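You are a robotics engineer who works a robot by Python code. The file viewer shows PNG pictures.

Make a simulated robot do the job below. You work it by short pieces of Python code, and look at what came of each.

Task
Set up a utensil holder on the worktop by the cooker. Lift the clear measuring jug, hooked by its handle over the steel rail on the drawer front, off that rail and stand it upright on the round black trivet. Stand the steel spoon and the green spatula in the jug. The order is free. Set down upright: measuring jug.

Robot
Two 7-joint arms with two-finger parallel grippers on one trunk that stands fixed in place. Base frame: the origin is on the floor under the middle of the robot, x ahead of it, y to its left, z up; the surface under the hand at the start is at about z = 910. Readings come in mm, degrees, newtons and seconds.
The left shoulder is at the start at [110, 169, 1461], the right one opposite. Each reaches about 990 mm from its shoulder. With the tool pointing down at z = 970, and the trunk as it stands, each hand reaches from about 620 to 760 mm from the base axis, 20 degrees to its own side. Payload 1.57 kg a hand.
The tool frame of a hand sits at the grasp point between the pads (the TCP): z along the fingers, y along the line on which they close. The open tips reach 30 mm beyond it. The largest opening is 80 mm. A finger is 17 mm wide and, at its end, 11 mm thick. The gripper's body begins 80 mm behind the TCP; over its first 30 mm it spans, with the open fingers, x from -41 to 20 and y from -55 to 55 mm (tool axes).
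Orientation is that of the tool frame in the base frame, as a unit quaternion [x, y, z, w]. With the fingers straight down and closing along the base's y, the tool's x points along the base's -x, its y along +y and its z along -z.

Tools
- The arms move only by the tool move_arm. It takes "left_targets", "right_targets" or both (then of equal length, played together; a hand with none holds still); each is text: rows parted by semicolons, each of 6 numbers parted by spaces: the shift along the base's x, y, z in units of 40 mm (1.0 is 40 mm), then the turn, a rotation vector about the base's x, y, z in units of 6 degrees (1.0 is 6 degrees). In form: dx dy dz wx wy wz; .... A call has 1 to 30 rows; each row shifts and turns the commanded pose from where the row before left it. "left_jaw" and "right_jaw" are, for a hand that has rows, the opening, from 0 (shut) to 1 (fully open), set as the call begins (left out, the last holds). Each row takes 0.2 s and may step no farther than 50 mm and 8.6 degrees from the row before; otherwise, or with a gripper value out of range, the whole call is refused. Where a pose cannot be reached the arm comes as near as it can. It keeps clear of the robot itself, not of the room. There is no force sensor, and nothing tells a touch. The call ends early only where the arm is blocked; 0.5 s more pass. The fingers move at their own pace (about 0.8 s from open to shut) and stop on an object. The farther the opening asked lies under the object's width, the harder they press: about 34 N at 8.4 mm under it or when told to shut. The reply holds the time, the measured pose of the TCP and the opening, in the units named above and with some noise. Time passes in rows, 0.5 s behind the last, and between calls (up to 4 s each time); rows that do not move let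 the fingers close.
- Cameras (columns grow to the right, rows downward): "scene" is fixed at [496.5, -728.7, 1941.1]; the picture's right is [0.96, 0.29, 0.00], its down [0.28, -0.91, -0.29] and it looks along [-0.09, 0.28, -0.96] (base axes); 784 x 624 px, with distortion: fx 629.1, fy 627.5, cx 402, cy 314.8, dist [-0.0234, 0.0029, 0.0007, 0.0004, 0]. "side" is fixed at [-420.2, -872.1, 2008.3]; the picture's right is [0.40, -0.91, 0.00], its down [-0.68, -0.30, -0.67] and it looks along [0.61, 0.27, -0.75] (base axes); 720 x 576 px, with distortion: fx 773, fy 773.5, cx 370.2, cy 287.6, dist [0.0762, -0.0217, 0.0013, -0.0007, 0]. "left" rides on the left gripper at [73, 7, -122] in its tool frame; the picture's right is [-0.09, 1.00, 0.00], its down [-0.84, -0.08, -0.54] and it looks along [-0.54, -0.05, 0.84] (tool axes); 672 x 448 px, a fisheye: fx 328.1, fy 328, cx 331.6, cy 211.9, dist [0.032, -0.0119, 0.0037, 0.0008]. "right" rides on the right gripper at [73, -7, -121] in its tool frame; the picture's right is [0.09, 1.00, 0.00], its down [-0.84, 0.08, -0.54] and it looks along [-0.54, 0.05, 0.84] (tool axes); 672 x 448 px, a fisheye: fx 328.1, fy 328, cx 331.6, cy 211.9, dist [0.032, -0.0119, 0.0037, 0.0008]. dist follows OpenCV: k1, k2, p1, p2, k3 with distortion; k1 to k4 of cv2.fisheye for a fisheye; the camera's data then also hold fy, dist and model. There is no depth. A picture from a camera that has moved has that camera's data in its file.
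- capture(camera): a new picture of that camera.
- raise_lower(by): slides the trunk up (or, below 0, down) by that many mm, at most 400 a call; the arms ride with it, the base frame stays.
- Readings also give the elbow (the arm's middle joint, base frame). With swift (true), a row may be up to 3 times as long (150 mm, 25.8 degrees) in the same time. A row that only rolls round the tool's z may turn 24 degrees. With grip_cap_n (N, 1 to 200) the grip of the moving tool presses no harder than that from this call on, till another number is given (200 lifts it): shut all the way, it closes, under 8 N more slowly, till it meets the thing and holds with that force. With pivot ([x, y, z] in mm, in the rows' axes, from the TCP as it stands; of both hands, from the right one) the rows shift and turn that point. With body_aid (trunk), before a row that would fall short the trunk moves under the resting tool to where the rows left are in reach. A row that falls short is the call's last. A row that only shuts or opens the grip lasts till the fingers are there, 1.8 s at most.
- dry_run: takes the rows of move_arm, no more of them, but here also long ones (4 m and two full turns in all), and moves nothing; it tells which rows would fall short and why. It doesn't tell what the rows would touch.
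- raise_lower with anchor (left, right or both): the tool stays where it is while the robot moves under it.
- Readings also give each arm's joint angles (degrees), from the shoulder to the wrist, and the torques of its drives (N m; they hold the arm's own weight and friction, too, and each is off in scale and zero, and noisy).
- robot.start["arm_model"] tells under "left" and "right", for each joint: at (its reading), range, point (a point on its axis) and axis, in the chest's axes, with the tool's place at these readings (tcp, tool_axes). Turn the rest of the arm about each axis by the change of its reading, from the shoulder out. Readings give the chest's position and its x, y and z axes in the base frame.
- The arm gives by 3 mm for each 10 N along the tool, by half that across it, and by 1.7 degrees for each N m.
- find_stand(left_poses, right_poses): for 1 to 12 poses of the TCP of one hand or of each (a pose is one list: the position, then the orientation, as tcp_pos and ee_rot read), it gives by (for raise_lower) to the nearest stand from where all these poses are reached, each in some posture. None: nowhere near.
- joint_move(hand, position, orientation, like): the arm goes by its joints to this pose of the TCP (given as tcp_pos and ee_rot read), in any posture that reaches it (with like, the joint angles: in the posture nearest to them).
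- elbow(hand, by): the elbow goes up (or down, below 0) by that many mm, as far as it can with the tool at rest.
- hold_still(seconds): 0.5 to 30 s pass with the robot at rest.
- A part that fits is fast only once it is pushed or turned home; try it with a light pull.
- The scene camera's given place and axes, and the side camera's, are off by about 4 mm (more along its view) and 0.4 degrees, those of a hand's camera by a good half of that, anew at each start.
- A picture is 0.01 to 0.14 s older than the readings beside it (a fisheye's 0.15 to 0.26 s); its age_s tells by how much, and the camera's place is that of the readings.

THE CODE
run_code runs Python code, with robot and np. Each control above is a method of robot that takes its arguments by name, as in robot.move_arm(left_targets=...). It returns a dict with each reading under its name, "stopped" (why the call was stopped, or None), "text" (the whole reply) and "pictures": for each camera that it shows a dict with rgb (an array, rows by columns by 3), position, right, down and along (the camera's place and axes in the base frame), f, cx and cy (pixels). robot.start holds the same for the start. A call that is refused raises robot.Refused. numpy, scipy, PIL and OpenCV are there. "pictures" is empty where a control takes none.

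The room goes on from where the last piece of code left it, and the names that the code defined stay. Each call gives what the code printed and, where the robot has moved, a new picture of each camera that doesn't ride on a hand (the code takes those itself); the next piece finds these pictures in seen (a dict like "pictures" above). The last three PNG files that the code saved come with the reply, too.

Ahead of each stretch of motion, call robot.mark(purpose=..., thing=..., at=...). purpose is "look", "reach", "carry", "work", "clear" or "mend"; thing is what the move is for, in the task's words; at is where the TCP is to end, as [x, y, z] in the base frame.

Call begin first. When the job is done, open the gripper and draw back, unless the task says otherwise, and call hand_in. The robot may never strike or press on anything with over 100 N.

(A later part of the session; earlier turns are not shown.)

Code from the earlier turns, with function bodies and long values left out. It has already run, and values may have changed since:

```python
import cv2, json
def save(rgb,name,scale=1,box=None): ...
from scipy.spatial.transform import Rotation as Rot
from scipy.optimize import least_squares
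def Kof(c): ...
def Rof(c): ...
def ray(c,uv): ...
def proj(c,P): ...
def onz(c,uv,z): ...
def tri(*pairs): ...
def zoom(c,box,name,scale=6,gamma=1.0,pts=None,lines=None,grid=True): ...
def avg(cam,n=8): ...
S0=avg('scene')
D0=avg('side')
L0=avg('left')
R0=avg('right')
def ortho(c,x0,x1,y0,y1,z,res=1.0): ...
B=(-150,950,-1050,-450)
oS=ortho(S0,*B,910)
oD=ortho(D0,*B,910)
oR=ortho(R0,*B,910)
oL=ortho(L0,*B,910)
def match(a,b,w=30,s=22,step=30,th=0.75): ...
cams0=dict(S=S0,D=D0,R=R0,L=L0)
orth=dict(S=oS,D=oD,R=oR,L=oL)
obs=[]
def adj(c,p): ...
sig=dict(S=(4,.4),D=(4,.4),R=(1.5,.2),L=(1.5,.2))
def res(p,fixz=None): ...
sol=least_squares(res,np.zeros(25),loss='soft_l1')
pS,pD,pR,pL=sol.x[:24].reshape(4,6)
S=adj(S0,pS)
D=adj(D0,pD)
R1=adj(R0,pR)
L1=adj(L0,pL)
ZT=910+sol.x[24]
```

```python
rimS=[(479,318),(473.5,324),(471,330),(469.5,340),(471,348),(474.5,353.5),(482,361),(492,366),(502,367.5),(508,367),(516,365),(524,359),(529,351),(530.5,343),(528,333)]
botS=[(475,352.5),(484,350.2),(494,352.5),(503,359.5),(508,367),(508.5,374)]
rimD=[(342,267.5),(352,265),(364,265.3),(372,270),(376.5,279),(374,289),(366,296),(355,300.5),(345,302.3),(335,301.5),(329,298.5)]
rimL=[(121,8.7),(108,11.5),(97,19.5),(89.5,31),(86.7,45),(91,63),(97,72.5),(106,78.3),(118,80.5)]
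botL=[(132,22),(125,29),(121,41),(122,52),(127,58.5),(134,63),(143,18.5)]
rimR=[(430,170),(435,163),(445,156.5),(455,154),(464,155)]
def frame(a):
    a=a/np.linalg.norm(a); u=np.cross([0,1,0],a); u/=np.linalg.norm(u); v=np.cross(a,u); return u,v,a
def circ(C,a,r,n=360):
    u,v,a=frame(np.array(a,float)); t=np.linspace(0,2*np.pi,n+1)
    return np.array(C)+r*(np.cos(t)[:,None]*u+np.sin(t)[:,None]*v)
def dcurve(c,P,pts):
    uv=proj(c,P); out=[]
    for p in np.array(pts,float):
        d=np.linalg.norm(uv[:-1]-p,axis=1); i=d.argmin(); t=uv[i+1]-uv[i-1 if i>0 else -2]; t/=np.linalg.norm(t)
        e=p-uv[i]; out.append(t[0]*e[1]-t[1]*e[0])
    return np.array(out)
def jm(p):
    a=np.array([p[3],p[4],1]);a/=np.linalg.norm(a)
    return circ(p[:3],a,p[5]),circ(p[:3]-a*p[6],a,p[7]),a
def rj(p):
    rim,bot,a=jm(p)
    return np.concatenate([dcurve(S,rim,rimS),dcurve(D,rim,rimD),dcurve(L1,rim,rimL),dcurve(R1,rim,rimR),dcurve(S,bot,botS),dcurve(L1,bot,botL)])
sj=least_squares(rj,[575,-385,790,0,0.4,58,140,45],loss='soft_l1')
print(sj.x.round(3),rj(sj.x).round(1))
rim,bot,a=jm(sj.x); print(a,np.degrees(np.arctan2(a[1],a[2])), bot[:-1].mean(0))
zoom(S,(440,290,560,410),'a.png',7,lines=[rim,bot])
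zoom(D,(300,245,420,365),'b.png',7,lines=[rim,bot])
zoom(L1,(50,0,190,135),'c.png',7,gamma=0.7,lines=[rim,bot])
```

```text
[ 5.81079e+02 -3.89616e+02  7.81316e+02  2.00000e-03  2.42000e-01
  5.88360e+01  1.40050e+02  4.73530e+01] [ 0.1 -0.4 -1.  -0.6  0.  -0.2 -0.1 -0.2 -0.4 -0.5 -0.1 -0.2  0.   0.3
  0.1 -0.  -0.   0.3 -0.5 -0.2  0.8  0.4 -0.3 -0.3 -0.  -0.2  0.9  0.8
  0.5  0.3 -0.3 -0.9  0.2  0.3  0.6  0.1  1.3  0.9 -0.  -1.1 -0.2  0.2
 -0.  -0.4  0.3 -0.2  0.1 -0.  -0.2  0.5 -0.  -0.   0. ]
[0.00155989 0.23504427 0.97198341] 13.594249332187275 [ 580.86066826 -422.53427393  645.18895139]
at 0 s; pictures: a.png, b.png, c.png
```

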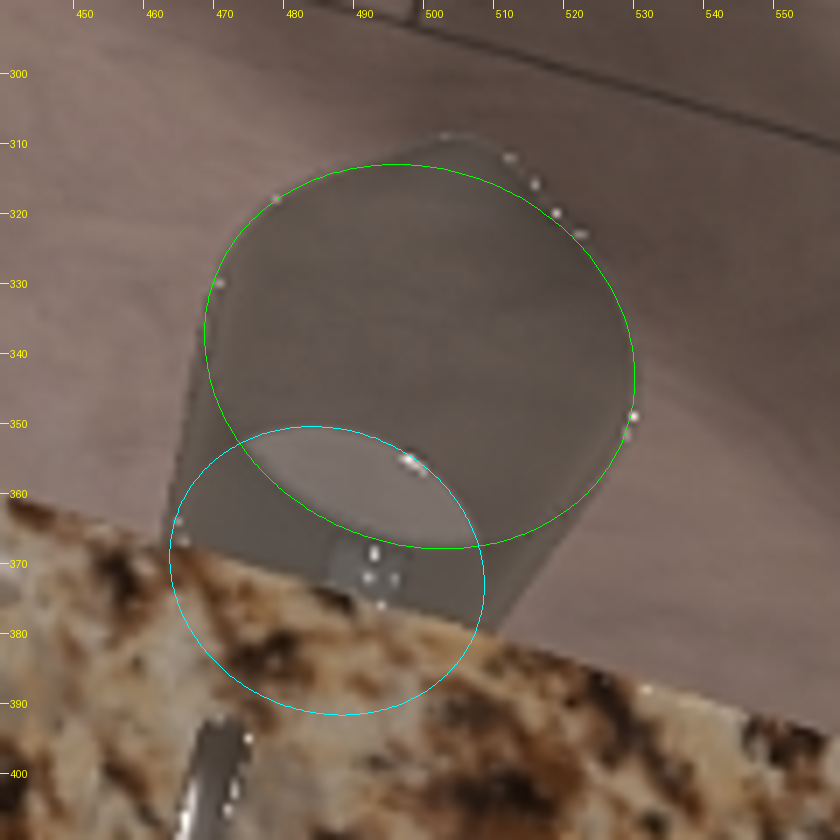

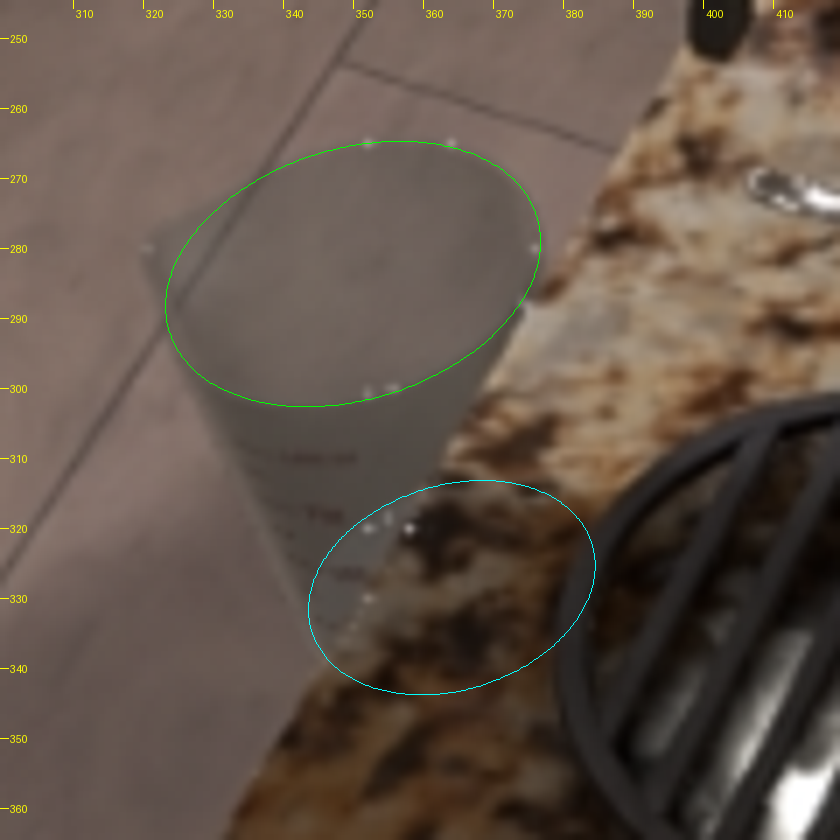

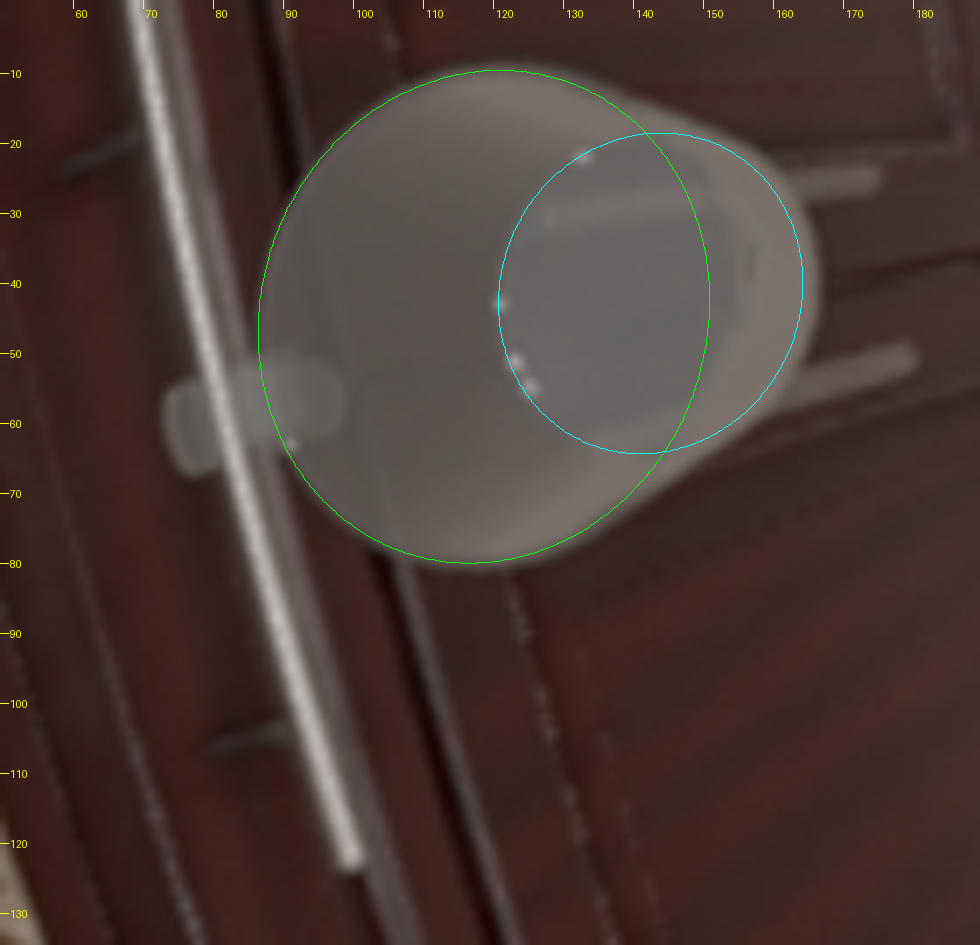

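```python
def onplane(c,uv,ax,val):
    d=ray(c,uv); o=np.array(c['position'],float)
    if d.ndim==1: return o+d*(val-o[ax])/d[ax]
    return o+d*((val-o[ax])/d[:,ax])[:,None]
for n,uv in dict(handle_out=(73,60),handle_tip=(99,56),rail=(81,57.5),rail2=(69,0),railend=(99.5,122),post1a=(70,18.5),post1b=(58,24),post2a=(90,104),post2b=(80,106.5)).items():
    print(n,[onplane(L1,uv,1,y).round(0).tolist() for y in(-460,-470,-480,-490,-500,-510,-520)])
print('worktop lower edge', [onplane(L1,uv,1,-490).round(0) for uv in [(24,5),(47,110),(82,200),(122,280)]])
c=dict(L1); g=L1['rgb']; 
c['rgb']=((g-25)*2.6).clip(0,255)
zoom(c,(10,0,140,130),'a.png',9,gamma=0.9)
zoom(L1,(0,0,280,330),'b.png',3.5,gamma=0.55)
c=dict(S); c['rgb']=((S['rgb']-60)*4).clip(0,255)
zoom(c,(460,340,530,390),'c.png',14)
```

```text
handle_out [[580.0, -460.0, 819.0], [580.0, -470.0, 808.0], [579.0, -480.0, 797.0], [578.0, -490.0, 786.0], [577.0, -500.0, 775.0], [576.0, -510.0, 764.0], [575.0, -520.0, 752.0]]
handle_tip [[586.0, -460.0, 747.0], [585.0, -470.0, 734.0], [585.0, -480.0, 721.0], [584.0, -490.0, 708.0], [583.0, -500.0, 695.0], [583.0, -510.0, 682.0], [582.0, -520.0, 670.0]]
rail [[580.0, -460.0, 797.0], [579.0, -470.0, 786.0], [578.0, -480.0, 774.0], [577.0, -490.0, 762.0], [577.0, -500.0, 751.0], [576.0, -510.0, 739.0], [575.0, -520.0, 728.0]]
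rail2 [[476.0, -460.0, 797.0], [473.0, -470.0, 786.0], [470.0, -480.0, 774.0], [466.0, -490.0, 762.0], [463.0, -500.0, 751.0], [459.0, -510.0, 739.0], [456.0, -520.0, 728.0]]
railend [[699.0, -460.0, 797.0], [701.0, -470.0, 785.0], [703.0, -480.0, 773.0], [705.0, -490.0, 762.0], [707.0, -500.0, 750.0], [709.0, -510.0, 738.0], [711.0, -520.0, 727.0]]
post1a [[509.0, -460.0, 803.0], [507.0, -470.0, 792.0], [504.0, -480.0, 781.0], [502.0, -490.0, 769.0], [499.0, -500.0, 758.0], [496.0, -510.0, 746.0], [494.0, -520.0, 735.0]]
post1b [[516.0, -460.0, 835.0], [513.0, -470.0, 825.0], [511.0, -480.0, 814.0], [509.0, -490.0, 803.0], [506.0, -500.0, 793.0], [504.0, -510.0, 782.0], [501.0, -520.0, 771.0]]
post2a [[662.0, -460.0, 807.0], [663.0, -470.0, 795.0], [664.0, -480.0, 784.0], [665.0, -490.0, 773.0], [667.0, -500.0, 761.0], [668.0, -510.0, 750.0], [669.0, -520.0, 738.0]]
post2b [[658.0, -460.0, 833.0], [659.0, -470.0, 823.0], [660.0, -480.0, 812.0], [661.0, -490.0, 801.0], [662.0, -500.0, 790.0], [663.0, -510.0, 780.0], [664.0, -520.0, 769.0]]
worktop lower edge [array([ 468., -490.,  873.]), array([ 642., -490.,  880.]), array([ 805., -490.,  880.]), array([ 985., -490.,  885.])]
at 0 s; pictures: a.png, b.png, c.png
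```

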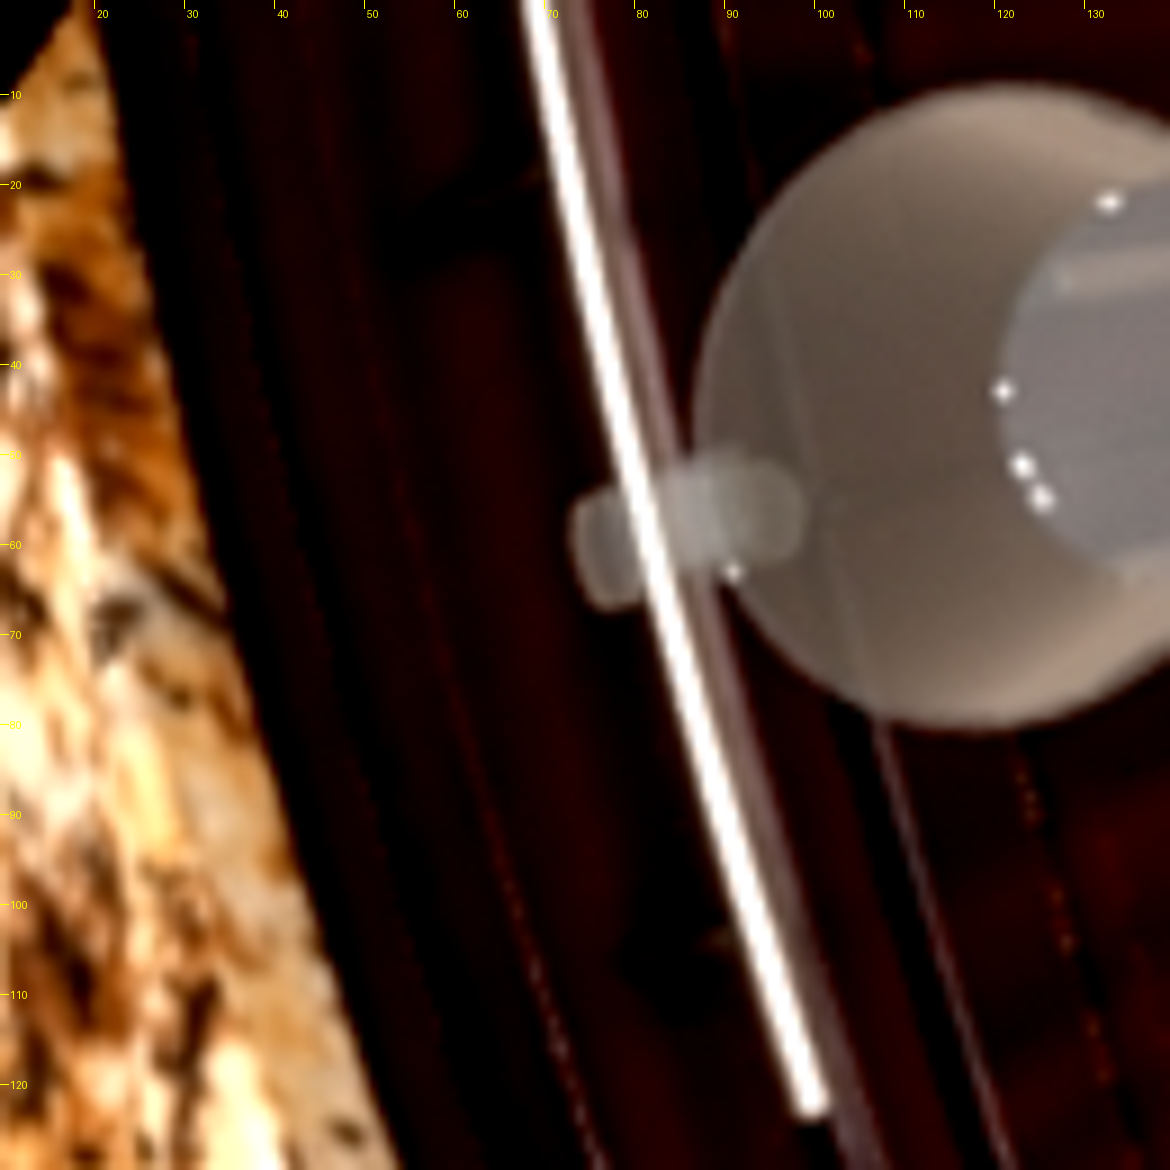

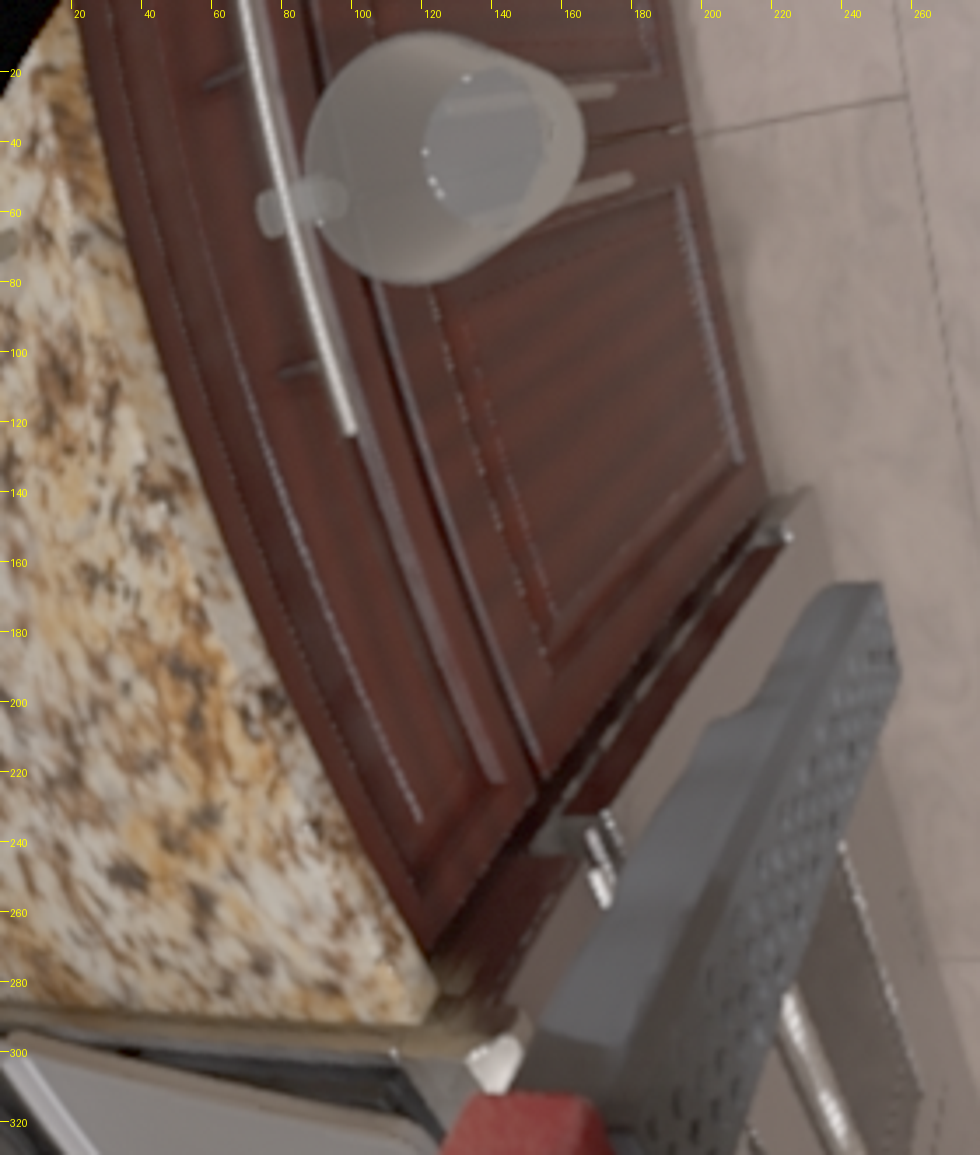

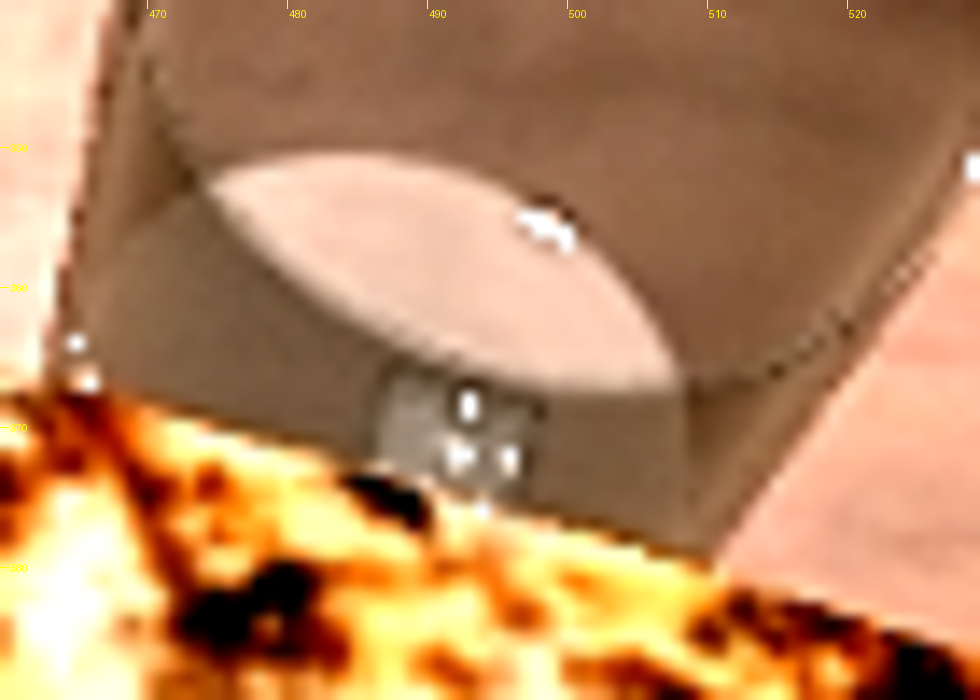

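```python
# trivet: outer ring fit
trS=[(310.5,430),(313,447),(321,463),(335,475),(350,481),(366,483),(385,479),(402,468),(414,453),(421,432),(420,413),(412,396),(328,386),(317,401)]
trD=[(379,338),(382,324),(391,312),(405,303.5),(425,300),(445,302),(462,310),(474,323),(480,342),(477,357),(467,369),(450,377),(432,380),(410,376),(393,366),(383,353)]
trR=[(223,65),(226,35),(236,12),(226,95),(240,120),(262,140),(288,151),(315,154),(345,149),(372,135),(392,110),(403,80),(403,55),(394,28),(376,4)]
def rt(p):
    P=circ(p[:3],[0,0,1],p[3]); return np.concatenate([dcurve(S,P,trS),dcurve(D,P,trD),dcurve(R1,P,trR)])
st=least_squares(rt,[403,-628,920,90],loss='soft_l1'); print('trivet',st.x.round(1),rt(st.x).round(1))
print('spoon end',tri((S,(471.5,392)),(D,(406.5,270)),(R1,(388,202.5))))
print('spoon neck',tri((S,(452,467)),(D,(468,284.5)),(R1,(282,201.5))))
print('spoon tip',tri((S,(442,507)),(D,(501,295.5))))
print('pan handle tip',tri((S,(451,486)),(D,(494,247))))
zoom(S,(160,360,280,545),'a.png',6)
zoom(D,(355,410,540,520),'b.png',6)
zoom(R1,(230,170,410,230),'c.png',7)
```

```text
trivet [ 400.3 -630.9  927.3   89.8] [-1.4 -0.5  0.5  0.3 -0.1  0.  -0.1 -0.5 -0.4 -0.1 -0.1 -0.9 -0.9 -1.3
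 -0.4 -0.3 -0.1  0.  -0.4  0.3  0.3 -0.3 -0.3  0.5  0.6 -0.2  0.3  0.2
  0.  -0.4 -1.8  1.   3.5  0.1  0.   0.1 -0.4 -0.6  0.3  1.6  0.6  0.9
  0.6 -0.1 -0.4]
spoon end (array([ 549.5, -527.6,  912.9]), [array([-0.,  0.]), array([-0.1,  0. ]), array([-0. ,  0.1])])
spoon neck (array([ 550.2, -653.3,  927.7]), [array([-0. , -0.4]), array([ 0.9, -0.3]), array([ 0.8, -0.7])])
spoon tip (array([ 552.1, -716.2,  922.8]), [array([ 0., -0.]), array([0., 0.])])
pan handle tip (array([ 550.1, -687.7, 1040.9]), [array([-0. ,  0.3]), array([-0.2, -0. ])])
at 0 s; pictures: a.png, b.png, c.png
```

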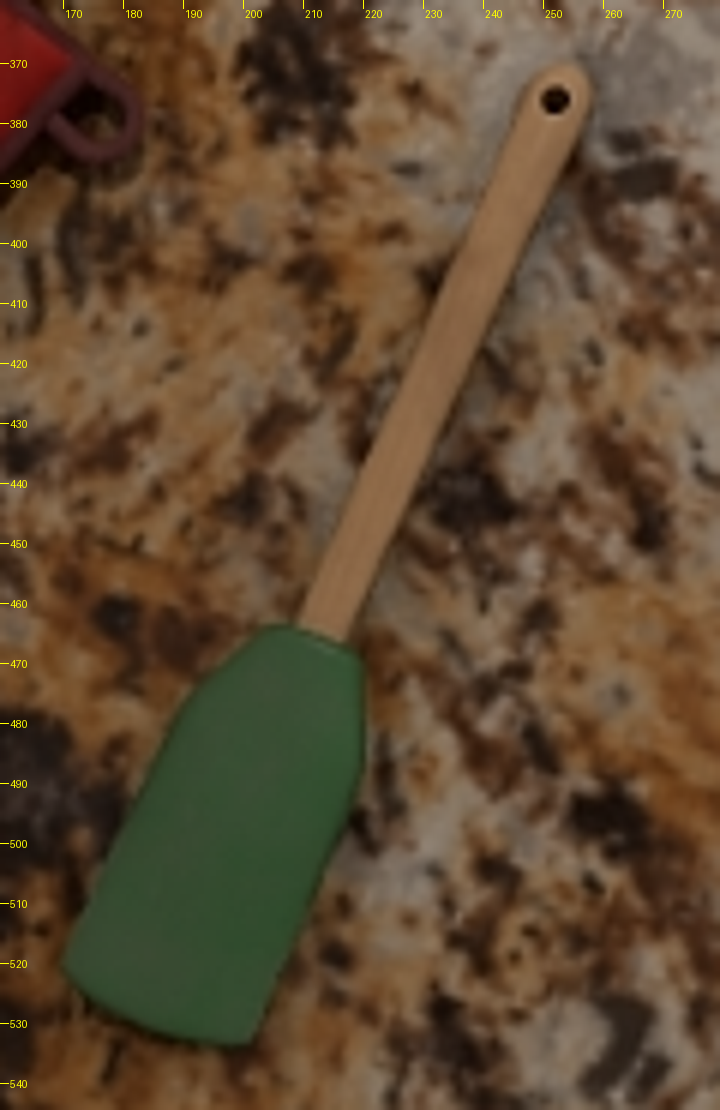

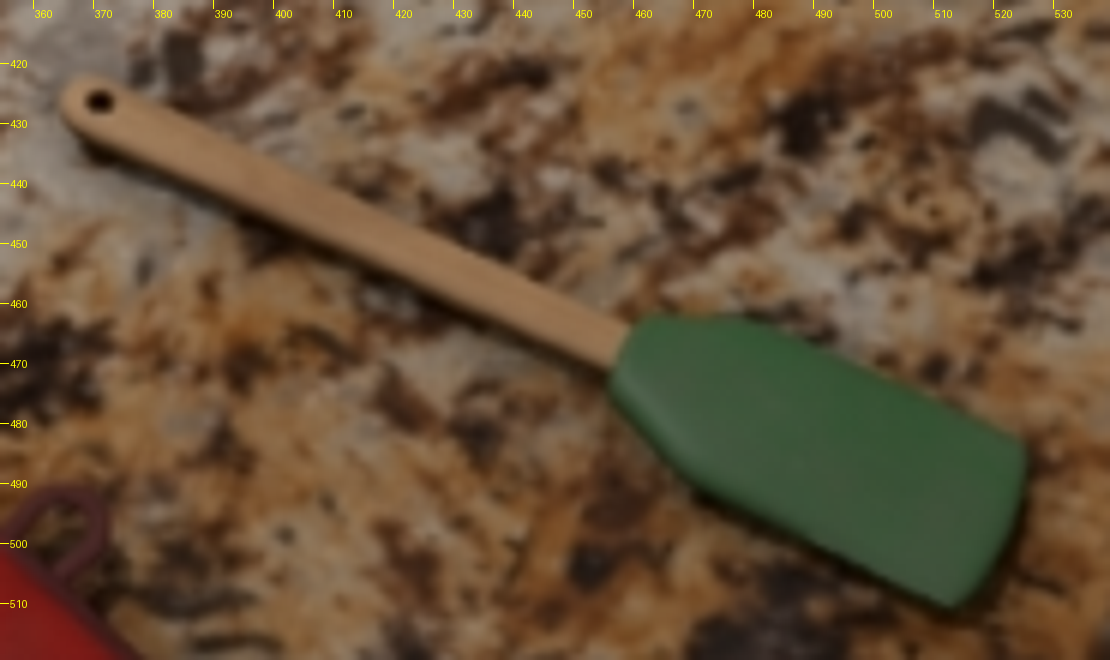

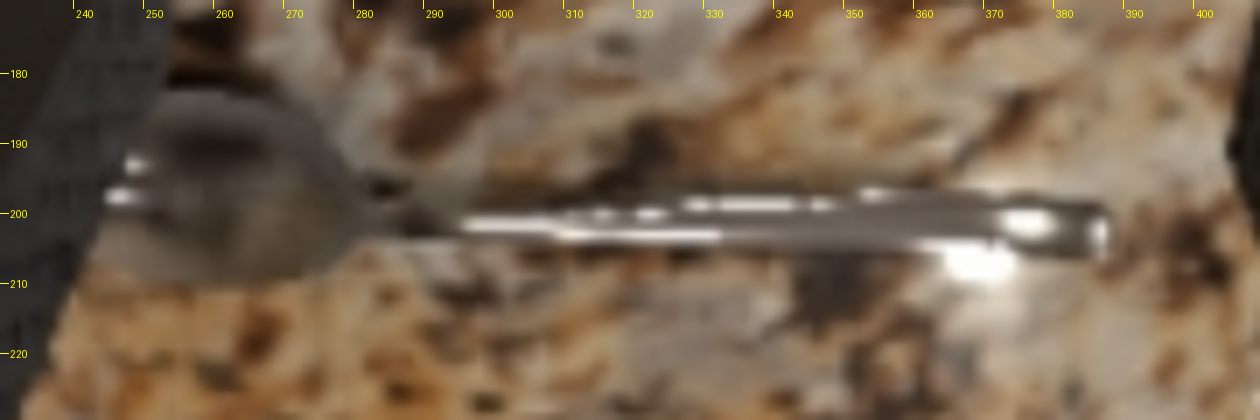

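```python
print('spat hole',tri((S,(251.8,376)),(D,(371,426.2))))
print('spat neck',tri((S,(213,465)),(D,(458,467.5))))
print('spat c1',tri((S,(170,520.5)),(D,(513,510.5))))
print('spat c2',tri((S,(201,533)),(D,(525,484))))
# spoon handle centre line: side view against the plane x=550
for uv in [(408,270.5),(415,273),(425,275.8),(435,277.8),(445,279.6),(455,281.2),(465,283)]:
    print(onplane(D,uv,0,550).round(1),end=' ')
print()
for uv in [(385,202),(375,201.3),(360,201),(345,201),(330,201),(315,201.3),(300,201.8)]:
    print(onplane(R1,uv,0,550).round(1),end=' ')
print()
AM=robot.start['arm_model']
def fk(hand,q,chest=None,joints=False):
    m=AM[hand]; Rm=np.eye(3); t=np.zeros(3); pts=[]
    for i in range(7):
        ax=np.array(m['axis'][i]); p=np.array(m['point'][i])
        pts.append(Rm@p+t)
        r=Rot.from_rotvec(ax*np.radians(q[i]-m['at'][i])).as_matrix()
        t=Rm@(p-r@p)+t; Rm=Rm@r
    P=Rm@np.array(m['tcp'])+t; Rt=Rm@np.array(m['tool_axes']).T
    ch=np.array(robot.start['chest position']) if chest is None else np.array(chest)
    CA=np.array(robot.start['chest axes']).T
    if joints: return [CA@p+ch for p in pts]+[CA@P+ch]
    return CA@P+ch,CA@Rt
print(fk('right',robot.start['right_joint angles']))
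def tool(z,x):
    z=np.array(z,float);z/=np.linalg.norm(z);x=np.array(x,float);x-=z*(x@z);x/=np.linalg.norm(x)
    return Rot.from_matrix(np.c_[x,np.cross(z,x),z])
def pose(p,r): return [float(v) for v in p]+[float(v) for v in r.as_quat()]
ja=a.copy(); JC=sj.x[:3].copy()
Rg=tool(-ja,[0,1,0]); Rd=tool([0,0,-1],[0,1,0])
def tilt(d): return Rot.from_euler('x',-d,degrees=True)*Rd   # d>0: fingers point toward -y
print(tilt(45).as_matrix().round(2))
for n,ps in dict(jug=[pose([523,-393,765],Rg)],jugup=[pose([523,-350,1080],Rd)],triv=[pose([343,-631,1055],Rd)],spoon=[pose([550,-560,935],tilt(40))],spoon0=[pose([550,-560,935],tilt(0))],spat=[pose([190,-650,935],tilt(40))],ins=[pose([400,-590,1290],tilt(-30))],ins2=[pose([400,-590,1150],tilt(-30))]).items():
    print(n,robot.find_stand(right_poses=ps)['text'])
```

```text
spat hole (array([ 196.4, -608. ,  921.8]), [array([ 0., -0.]), array([0., 0.])])
spat neck (array([ 186.8, -760.6,  916.7]), [array([-0.,  0.]), array([-0., -0.])])
spat c1 (array([ 153.6, -859. ,  916.5]), [array([-0.,  0.]), array([-0., -0.])])
spat c2 (array([ 205.5, -863. ,  911.4]), [array([-0.1,  0.3]), array([-0.3, -0.1])])
[ 550.  -530.7  912.4] [ 550.  -545.3  911.7] [ 550.  -566.   912.8] [ 550.  -586.3  916.1] [ 550.  -606.3  919.9] [ 550.  -626.1  924.2] [ 550.  -645.7  927.9] 
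[ 550.  -531.   911.2] [ 550.  -543.5  911.6] [ 550.  -562.2  914. ] [ 550.  -580.5  917. ] [ 550.  -598.4  919.9] [ 550.  -616.   923.3] [ 550.  -633.3  927.2] 
(array([ 421.21646962, -605.46947659, 1129.77485937]), array([[-1.00001263e+00, -3.03821034e-03,  1.12356257e-03],
       [-3.02206381e-03,  1.00000006e+00, -2.57465111e-04],
       [-1.12553725e-03, -3.54989988e-04, -1.00002023e+00]]))
[[ 0.    1.    0.  ]
 [ 0.71  0.   -0.71]
 [-0.71  0.   -0.71]]
jug by: -100.0
jugup by: None
triv by: 100.0
spoon by: -100.0
spoon0 by: -200.0
spat by: 0.0
ins by: None
ins2 by: None
at 0 s; pictures: scene, side
```

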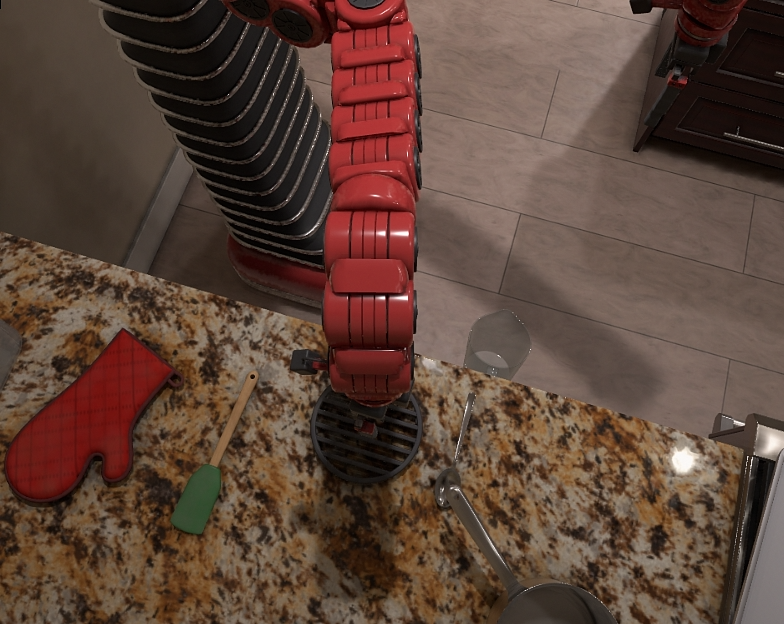

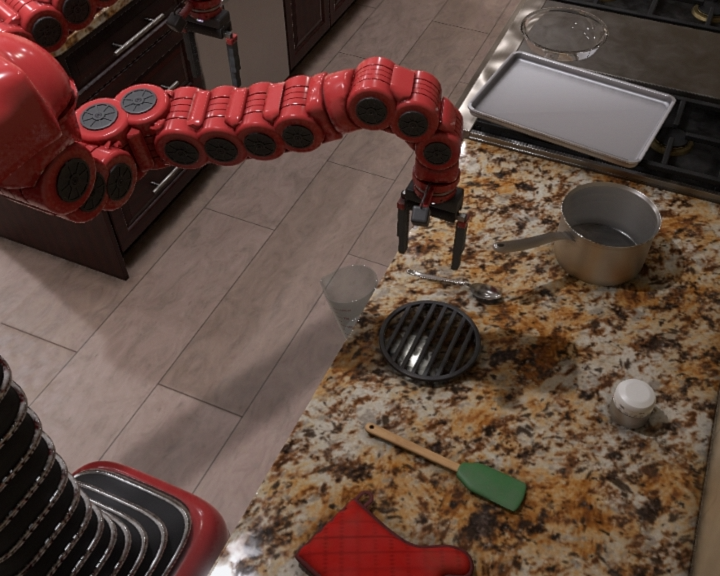

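```python
CH0=np.array(robot.start['chest position']); CA0=np.array(robot.start['chest axes']).T
_m=AM['right']; _ax=np.array(_m['axis']); _pt=np.array(_m['point']); _at=np.array(_m['at']); _rg=np.array(_m['range'])
def rodr(v):
    th=np.linalg.norm(v)
    if th<1e-12: return np.eye(3)
    k=v/th; K=np.array([[0,-k[2],k[1]],[k[2],0,-k[0]],[-k[1],k[0],0]]); return np.eye(3)+np.sin(th)*K+(1-np.cos(th))*K@K
def fkJ(q,dz=0):
    Rm=np.eye(3); t=np.zeros(3); pts=[]; axs=[]
    for i in range(7):
        pts.append(Rm@_pt[i]+t); axs.append(Rm@_ax[i])
        r=rodr(_ax[i]*np.radians(q[i]-_at[i])); t=Rm@(_pt[i]-r@_pt[i])+t; Rm=Rm@r
    P=Rm@np.array(_m['tcp'])+t; Rt=Rm@np.array(_m['tool_axes']).T
    pts=np.array(pts); axs=np.array(axs)
    J=np.vstack([CA0@np.cross(axs,P-pts).T*np.pi/180, CA0@axs.T*3])
    o=CH0+[0,0,dz]
    return CA0@P+o,CA0@Rt,J,pts@CA0.T+o
def ik(p,r,dz,q0,margin=0.5,it=60):
    q=np.array(q0,float); Rm=r.as_matrix(); lo=_rg[:,0]+margin; hi=_rg[:,1]-margin; q=q.clip(lo,hi)
    W=1/np.linalg.norm(_ax,axis=1)
    for k in range(it):
        P,Rt,J,pts=fkJ(q,dz)
        e=np.r_[np.array(p)-P,np.degrees(cv2.Rodrigues(Rm@Rt.T)[0].ravel())*3]
        if np.linalg.norm(e)<0.2: break
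        w=W.copy()
        for _ in range(3):
            Jw=J*w; dq=w*(Jw.T@np.linalg.solve(Jw@Jw.T+0.3*np.eye(6),e))
            bad=((q>=hi-1e-6)&(dq>0))|((q<=lo+1e-6)&(dq<0))
            if not bad.any(): break
            w[bad]=0
        s=np.abs(dq/W).max(); 
        if s>20: dq*=20/s
        q=(q+dq).clip(lo,hi)
    return q,np.linalg.norm(e)
q0=np.array(robot.start['right_joint angles'])
seeds=[q0,[20,10,20,15,0,-30,20],[-20,20,0,20,0,-30,20],[40,25,34,20,-30,-30,0],[-60,20,-25,20,30,-30,20]]
def best(p,r,dz):
    out=[ik(p,r,dz,s) for s in seeds]; out.sort(key=lambda o:round(o[1]))
    return out[0]
dzs=[115,50,0,-50,-100,-150,-200,-250]
def table(ps):
    for n,(p,r) in ps.items():
        print(n.ljust(12),' '.join('%5.0f'%best(p,r,dz)[1] for dz in dzs))
print(' '*12,' '.join('%5d'%d for d in dzs))
table(dict(jugN=([523,-393,765],Rg),jugF=([639,-393,765],Rg),jugNup=([523,-360,900],Rg),jugNup2=([523,-400,1080],Rd),jugFup2=([639,-400,1080],Rd),trivN=([343,-631,1055],Rd),trivF=([458,-631,1055],Rd),
 spoon40=([550,-580,935],tilt(40)),spoon20=([550,-580,935],tilt(20)),spoon0=([550,-580,935],tilt(0)),spat40=([190,-650,935],tilt(40)),spat0=([190,-650,935],tilt(0)),
 insA=([400,-590,1290],tilt(-30)),insB=([400,-590,1150],tilt(-30)),insC=([400,-590,1250],tilt(45)),insD=([400,-640,1250],tilt(60))))
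```

```text
115    50     0   -50  -100  -150  -200  -250
jugN            39     0     0     0     0     0     0     0
jugF            99    61    35    14     0     0     0     0
jugNup           0     0     0     0     0    22    41    47
jugNup2          0     0    19    28    38    64    87   106
jugFup2          0     0     0     0     0     8    44    76
trivN            0     0     0     0     2    27    59    85
trivF            0     0     0     0     0     0    26    61
spoon40         10     0     0     0     0     0     0     0
spoon20         14     0     0     0     0     0     0     0
spoon0          38    17     6     0     0     0     0     2
spat40           0     0     0     0     0     0     0     5
spat0            0     0     0     0     0    12    20    30
insA            21    53    82   107   127   146   166   184
insB             6    10    17    29    59    88   111   131
insC             0     0     0    16    14    12    29    40
insD             0     0     0     0     0     6     0     6
at 0 s; pictures: none, as the robot has not moved
```

```python
from scipy.interpolate import PchipInterpolator, CubicSpline
from scipy.spatial.transform import Slerp, RotationSpline
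from scipy.ndimage import gaussian_filter1d
cur=dict(p=np.array(robot.start['right_tcp_pos']),r=Rot.from_quat(robot.start['right_ee_rot']),q=q0.copy(),dz=0.0)
def path(wps,v=40,w=8,start=None,smooth=12,ease=(2,3)):
    """wps: list of (p,r) or (p,r,v). Polyline with rounded corners -> list of poses, one per row"""
    p0,r0=start if start is not None else (cur['p'],cur['r'])
    P=[np.array(p0,float)];Q=[r0.as_quat()]
    dt=0.02
    for wp in wps:
        p1=np.array(wp[0],float); r1=wp[1]; vv=wp[2] if len(wp)>2 else v
        n=max(np.linalg.norm(p1-p0)/vv,np.degrees((r1*r0.inv()).magnitude())/w,0.1); N=int(np.ceil(n/dt))
        s=np.arange(1,N+1)/N
        P+=list(p0+s[:,None]*(p1-p0)); Q+=list(Slerp([0,1],Rot.concatenate([r0,r1]))(s).as_quat())
        p0,r0=p1,r1
    P=np.array(P);Q=np.array(Q)
    for i in range(1,len(Q)):
        if Q[i]@Q[i-1]<0: Q[i]*=-1
    sg=smooth/20/dt; pad=int(2.2*sg)
    P=np.vstack([[P[0]]*pad,P,[P[-1]]*pad]);Q=np.vstack([[Q[0]]*pad,Q,[Q[-1]]*pad])
    P=gaussian_filter1d(P,sg,axis=0,mode='nearest',truncate=2.2);Q=gaussian_filter1d(Q,sg,axis=0,mode='nearest',truncate=2.2)
    n=int(np.ceil((len(P)-1)*dt-0.8)); idx=np.round(np.linspace(0.4/dt,len(P)-1-0.4/dt,n+1)).astype(int)[1:]
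    out=[(P[i],Rot.from_quat(Q[i])) for i in idx]; out[-1]=(p0,r0)
    return out
def rows(ps,start=None):
    p0,r0=start if start is not None else (cur['p'],cur['r']); out=[]
    for p,r in ps:
        out.append(' '.join('%.4f'%x for x in np.r_[(p-p0)/40,np.degrees((r*r0.inv()).as_rotvec())/6])); p0,r0=p,r
    return '; '.join(out)
def sim(ps,dz=None,q=None,verbose=True):
    q=cur['q'].copy() if q is None else q; dz=cur['dz'] if dz is None else dz; E=[]
    for p,r in ps:
        q,e=ik(p,r,dz,q,margin=1.0); E.append(e)
        if verbose: print(np.round(p),q.round(0),round(e,1))
    return q,max(E)
def jug_tool(side,ax,extra=0):
    # pads parallel to the jug wall at the near (-1) or far (+1) side; extra: tilt in the wall's plane
    z=-np.array(ax)*np.cos(np.radians(4.7))+np.array([-side,0,0])*np.sin(np.radians(4.7))
    T=tool(z,[0,1,0]); return T*Rot.from_euler('y',-extra,degrees=True)
print(jug_tool(-1,ja,15).as_matrix().round(2))
up=np.array([0,0,1.])
for side in(-1,1):
  for ex in (0,15):
    Ra=jug_tool(side,ja,ex);Rb=jug_tool(side,up,ex); o=np.array([side*58,0,0])
    g=JC+o+ja*2
    wps=[(g+ja*130,Ra),(g,Ra),(g+ja*110,Ra),(g+[10,20,220],Rb),(g+[0,-30,300],Rb),(np.array([400,-631,1090])+o,Rb),(np.array([400,-631,1072])+o,Rb)]
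    ps=path(wps)
    print(side,ex,len(ps),[ (dz,round(sim(ps,dz,verbose=False)[1],1)) for dz in (50,0,-50,-100,-150)])
    pl=[(w[0],w[1]) for w in wps]
    print(robot.dry_run(right_targets=rows(pl))['text'])
```

```text
[[ 0.04  1.    0.07]
 [ 0.88  0.   -0.48]
 [-0.48  0.08 -0.88]]
-1 0 32 [(50, np.float64(9.8)), (0, np.float64(29.6)), (-50, np.float64(30.1)), (-100, np.float64(52.6)), (-150, np.float64(78.8))]
right hand would fall short: row 1, 2, 3, 4, 5, 6, 7 (row 1: joint 3, 6 at its end (1 is at the shoulder); short by 331.0 mm and 88.0 degrees; the last pose is in reach with the trunk moved by 100.0 mm; with body_aid the robot looks for a place from which the rows are in reach)
-1 15 33 [(50, np.float64(23.6)), (0, np.float64(47.9)), (-50, np.float64(87.6)), (-100, np.float64(127.2)), (-150, np.float64(162.7))]
right hand would fall short: row 1, 2, 3, 4, 5, 6, 7 (row 1: joint 3, 6 at its end (1 is at the shoulder); short by 335.0 mm and 92.0 degrees; another posture of the arm reaches the last pose; with body_aid the robot looks for a place from which the rows are in reach)
1 0 32 [(50, np.float64(48.1)), (0, np.float64(25.5)), (-50, np.float64(8.7)), (-100, np.float64(39.0)), (-150, np.float64(69.8))]
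right hand would fall short: row 1, 2, 3, 4 (row 1: joint 3, 6 at its end (1 is at the shoulder); short by 371.0 mm and 85.0 degrees; another posture of the arm reaches the last pose; with body_aid the robot looks for a place from which the rows are in reach)
1 15 33 [(50, np.float64(52.3)), (0, np.float64(27.2)), (-50, np.float64(16.4)), (-100, np.float64(38.8)), (-150, np.float64(69.5))]
right hand would fall short: row 1, 2, 3, 4, 5, 6 (row 1: joint 3, 6 at its end (1 is at the shoulder); short by 378.0 mm and 89.0 degrees; another posture of the arm reaches the last pose; with body_aid the robot looks for a place from which the rows are in reach)
at 0 s; pictures: scene, side
```

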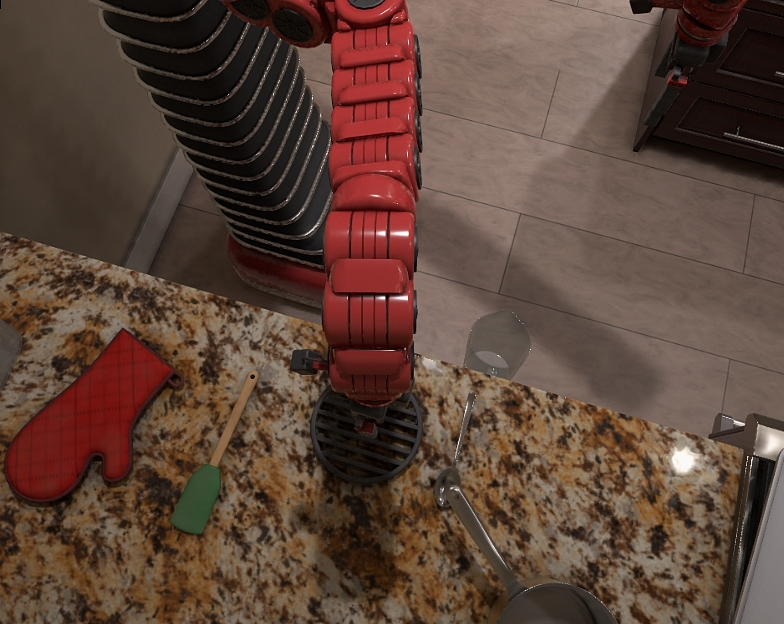

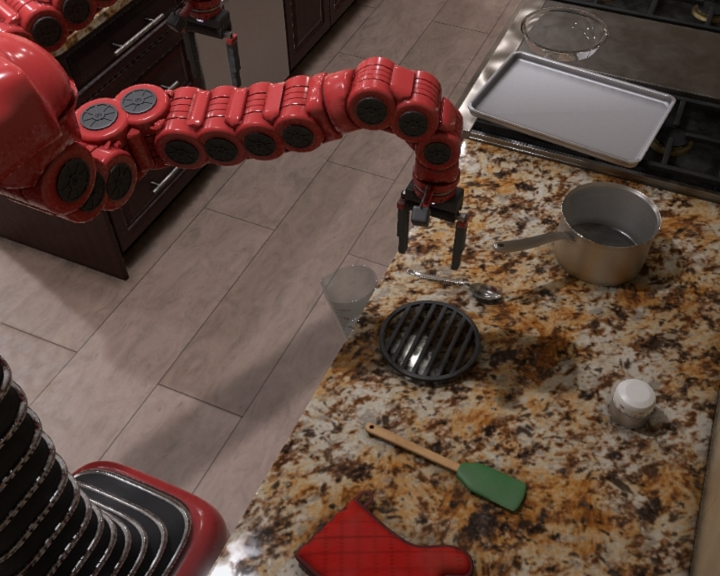

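```python
SH=np.array([110,-169.])
def ptat(rad,az,z): return np.r_[SH+rad*np.array([np.cos(np.radians(az)),np.sin(np.radians(az))]),z]
rads=list(range(380,701,40))
print('     ',' '.join('%14d'%r for r in rads))
for z in range(1200,700,-50):
    line=[]
    for rad in rads:
        q,e=ik(ptat(rad,-35,z),Rd,0,[15,25,25,10,-10,-33,20],it=100)
        line.append(('%3.0f %3.0f %3.0f%3.0f'%(q[1],q[2],q[3],q[5])) if e<1 else '     x%3.0f     '%e)
    print(z,'|'.join(line))
```

```text
380            420            460            500            540            580            620            660            700
1200      x108     |     x 82     |     x 56     |     x 32     |     x 14     | 36  17   3-38|     x 14     |     x 36     |     x 64     
1150      x 88     |     x 63     |     x 37     |     x 13     | 34  33   5-38| 33  23   5-38|     x  7     |     x 30     |     x 57     
1100      x 76     |     x 54     |     x 31     |     x  8     | 30  36   6-37| 29  26   6-38|     x  4     |     x 28     |     x 57     
1050      x 54     |     x 36     |     x 15     | 35  36  -3-27| 27  36   5-35| 26  26   7-37|     x  4     |     x 29     |     x 57     
1000      x 14     |     x  3     | 34  36  -8-21| 30  36  -3-26| 23  35   5-34| 24  24   7-35|     x  8     |     x 33     |     x 61     
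950  33  36 -15-12| 32  36 -11-16| 29  36  -7-21| 25  36  -1-27| 21  32   5-32| 22  20   7-33|     x 15     |     x 41     |     x 67     
900  27  36 -13-11| 26  36 -10-16| 23  36  -5-22| 18  35   2-28| 19  28   5-30| 21   6   8-32|     x 25     |     x 52     |     x 78     
850  22  36 -12-13| 20  36  -7-18| 16  36  -2-24| 16  30   3-27| 18  20   7-29|     x 13     |     x 39     |     x 66     |     x 93     
800  15  35 -10-17| 14  34  -5-20| 14  30   0-23| 15  23   5-26|     x  7     |     x 30     |     x 57     |     x 83     |     x111     
750  12  30  -7-17| 12  28  -1-20| 13  22   4-23|     x  5     |     x 27     |     x 52     |     x 80     |     x105     |     x132
at 0 s; pictures: none, as the robot has not moved
```

```python
TC=np.array([400.3,-630.9]); ZB=934; ZR=1074
def Rx(d): return Rot.from_euler('x',d,degrees=True)
def Ry(d): return Rot.from_euler('y',d,degrees=True)
def Rz(d): return Rot.from_euler('z',d,degrees=True)
def marg(q): return (np.minimum(q-_rg[:,0],_rg[:,1]-q)*np.linalg.norm(_ax,axis=1))
def ins_poses(t,lam,psi,Lg,off):
    # lam>0: handle leans the way the tool points
    Rr=Rz(psi)*Rx(90-lam); h=Rr.apply([0,-1,0]); T=Rr*tilt(t); d=Rz(psi).apply([0,1,0])*np.sign(lam)
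    tip=np.r_[TC+off*d[:2],ZB]; G=tip-h*Lg; p=G-T.apply([0,0,22])
    return (p+[0,0,160]-d*off,T),(p,T)
for name,t,Lg in(('spoon',45,126),('spat',40,180)):
  for lam in (15,-15):
    for psi in(-30,-60,-90,-120,-150):
        hi,lo=ins_poses(t,lam,psi,Lg,10); s=''
        for dz in(100,50,0,-50,-100):
            (q1,e1),(q2,e2)=ik(*hi,dz,[15,28,25,8,-10,-30,90],it=100),ik(*lo,dz,[15,28,25,8,-10,-30,90],it=100)
            s+=' | %3.0f %3.0f'%(e1,e2)
            if dz==0: qq=(q1.round(0),q2.round(0))
        print(name,lam,psi,s,*qq)
```

```text
spoon 15 -30  |   0   0 |   5   0 |  19   0 |  43   0 |  66   1 [ 72.  36.  -4.  -1.  32. -38.  67.] [ 37.  30.  20.   1.  22. -38.  48.]
spoon 15 -60  |   0   0 |   2   0 |   0   0 |   7   0 |  30   0 [ 86.  36. -12.   0.  40. -36.  99.] [ 21.  30.  33.   1.  28. -35.  67.]
spoon 15 -90  |  13   0 |  18   0 |  32   0 |  61   8 |  88  16 [ 14.  36.  36.   5.  14. -38. 102.] [ 19.  35.  36.  -4.  18. -26.  87.]
spoon 15 -120  |  35   0 |  39   0 |  35   7 |  48  28 |  68  34 [  6.  36.  36.   8.  -0. -38. 131.] [ 17.  36.  36.  -7.   9. -18. 116.]
spoon 15 -150  |  40   0 |  41   0 |  33  12 |  25  31 |  36  36 [ -2.  36.  36.  10. -18. -37. 159.] [  7.  36.  36.  -6. -12. -15. 165.]
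spoon -15 -30  |  69  88 |  72  78 |  77  74 |  84  74 |  94  76 [ 86.  33.  -3.  -1.  56. -38.  66.] [ 79.  26.   1.   3.  49. -38.  58.]
spoon -15 -60  |   0  22 |   0  10 |   0   1 |   5   0 |  13   0 [ 75.  33.   8.  -3.  53. -38.  73.] [ 75.  24.   9.   4.  60. -38.  71.]
spoon -15 -90  |   0   0 |  20   0 |  39   0 |  52   0 |  72  15 [ 41.  36.  36.  -5.  39. -36.  71.] [ 46.  30.  35. -12.  51. -28.  38.]
spoon -15 -120  |  56  41 |  69  53 |  90  64 | 123  58 | 129  68 [ 51.  36.  36. -16.  52. -24.  45.] [ 45.  36.  36. -16.  39. -15.  59.]
spoon -15 -150  |  73  57 | 153  47 | 141  61 | 121  77 |  99 159 [-12.  36.  36.  12. -34. -38. 162.] [ 14.  36.  36. -16. -22.   5. 172.]
spat 15 -30  |   7   0 |  19   0 |  41   0 |  62   3 |  82  13 [ 85.  36. -10.   1.  48. -38.  77.] [ 47.  33.  14.  -1.  24. -38.  53.]
spat 15 -60  |   0   0 |   0   0 |   0   0 |  21   0 |  42  17 [ 85.  36. -10.   3.  46. -38. 106.] [ 20.  32.  34.   1.  27. -37.  70.]
spat 15 -90  |  20   0 |  26   0 |  52   7 |  76  17 |  97  19 [ 16.  36.  36.   6.  25. -38. 105.] [ 19.  36.  36.  -3.  17. -28.  89.]
spat 15 -120  |  42   0 |  37   2 |  42  28 |  59  37 |  77  34 [  5.  36.  36.  10.   3. -38. 134.] [ 15.  36.  36.  -3.  10. -24. 120.]
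spat 15 -150  |  45   0 |  38  10 |  24  33 |  25  39 |  44  34 [ -4.  36.  36.  13. -18. -38. 158.] [  3.  36.  36.  -1. -14. -21. 166.]
spat -15 -30  |  85  93 |  88  88 |  95  87 | 103  88 | 108  91 [ 92.  33.  -5.  -0.  66. -38.  73.] [ 82.  28.   1.   2.  54. -38.  60.]
spat -15 -60  |   2  20 |   5  10 |   9   6 |  16   5 |  25   7 [ 89.  33.  -0.  -1.  65. -38.  82.] [ 82.  26.   6.   2.  61. -38.  70.]
spat -15 -90  |  11   0 |  35   0 |  49   0 |  70   6 |  88  31 [ 43.  36.  36.  -4.  46. -38.  75.] [ 50.  33.  35. -13.  45. -28.  41.]
spat -15 -120  |  72  56 |  88  65 | 110  68 | 138  72 | 140  87 [ 54.  36.  36. -16.  55. -28.  42.] [ 51.  36.  36. -16.  41. -20.  51.]
spat -15 -150  | 172  63 | 159  81 | 137  93 | 111 113 |  86 167 [-20.  36.  36.  16. -45. -38. 159.] [ 13.  36.  36. -16. -22.   8. 172.]
at 0 s; pictures: none, as the robot has not moved
```

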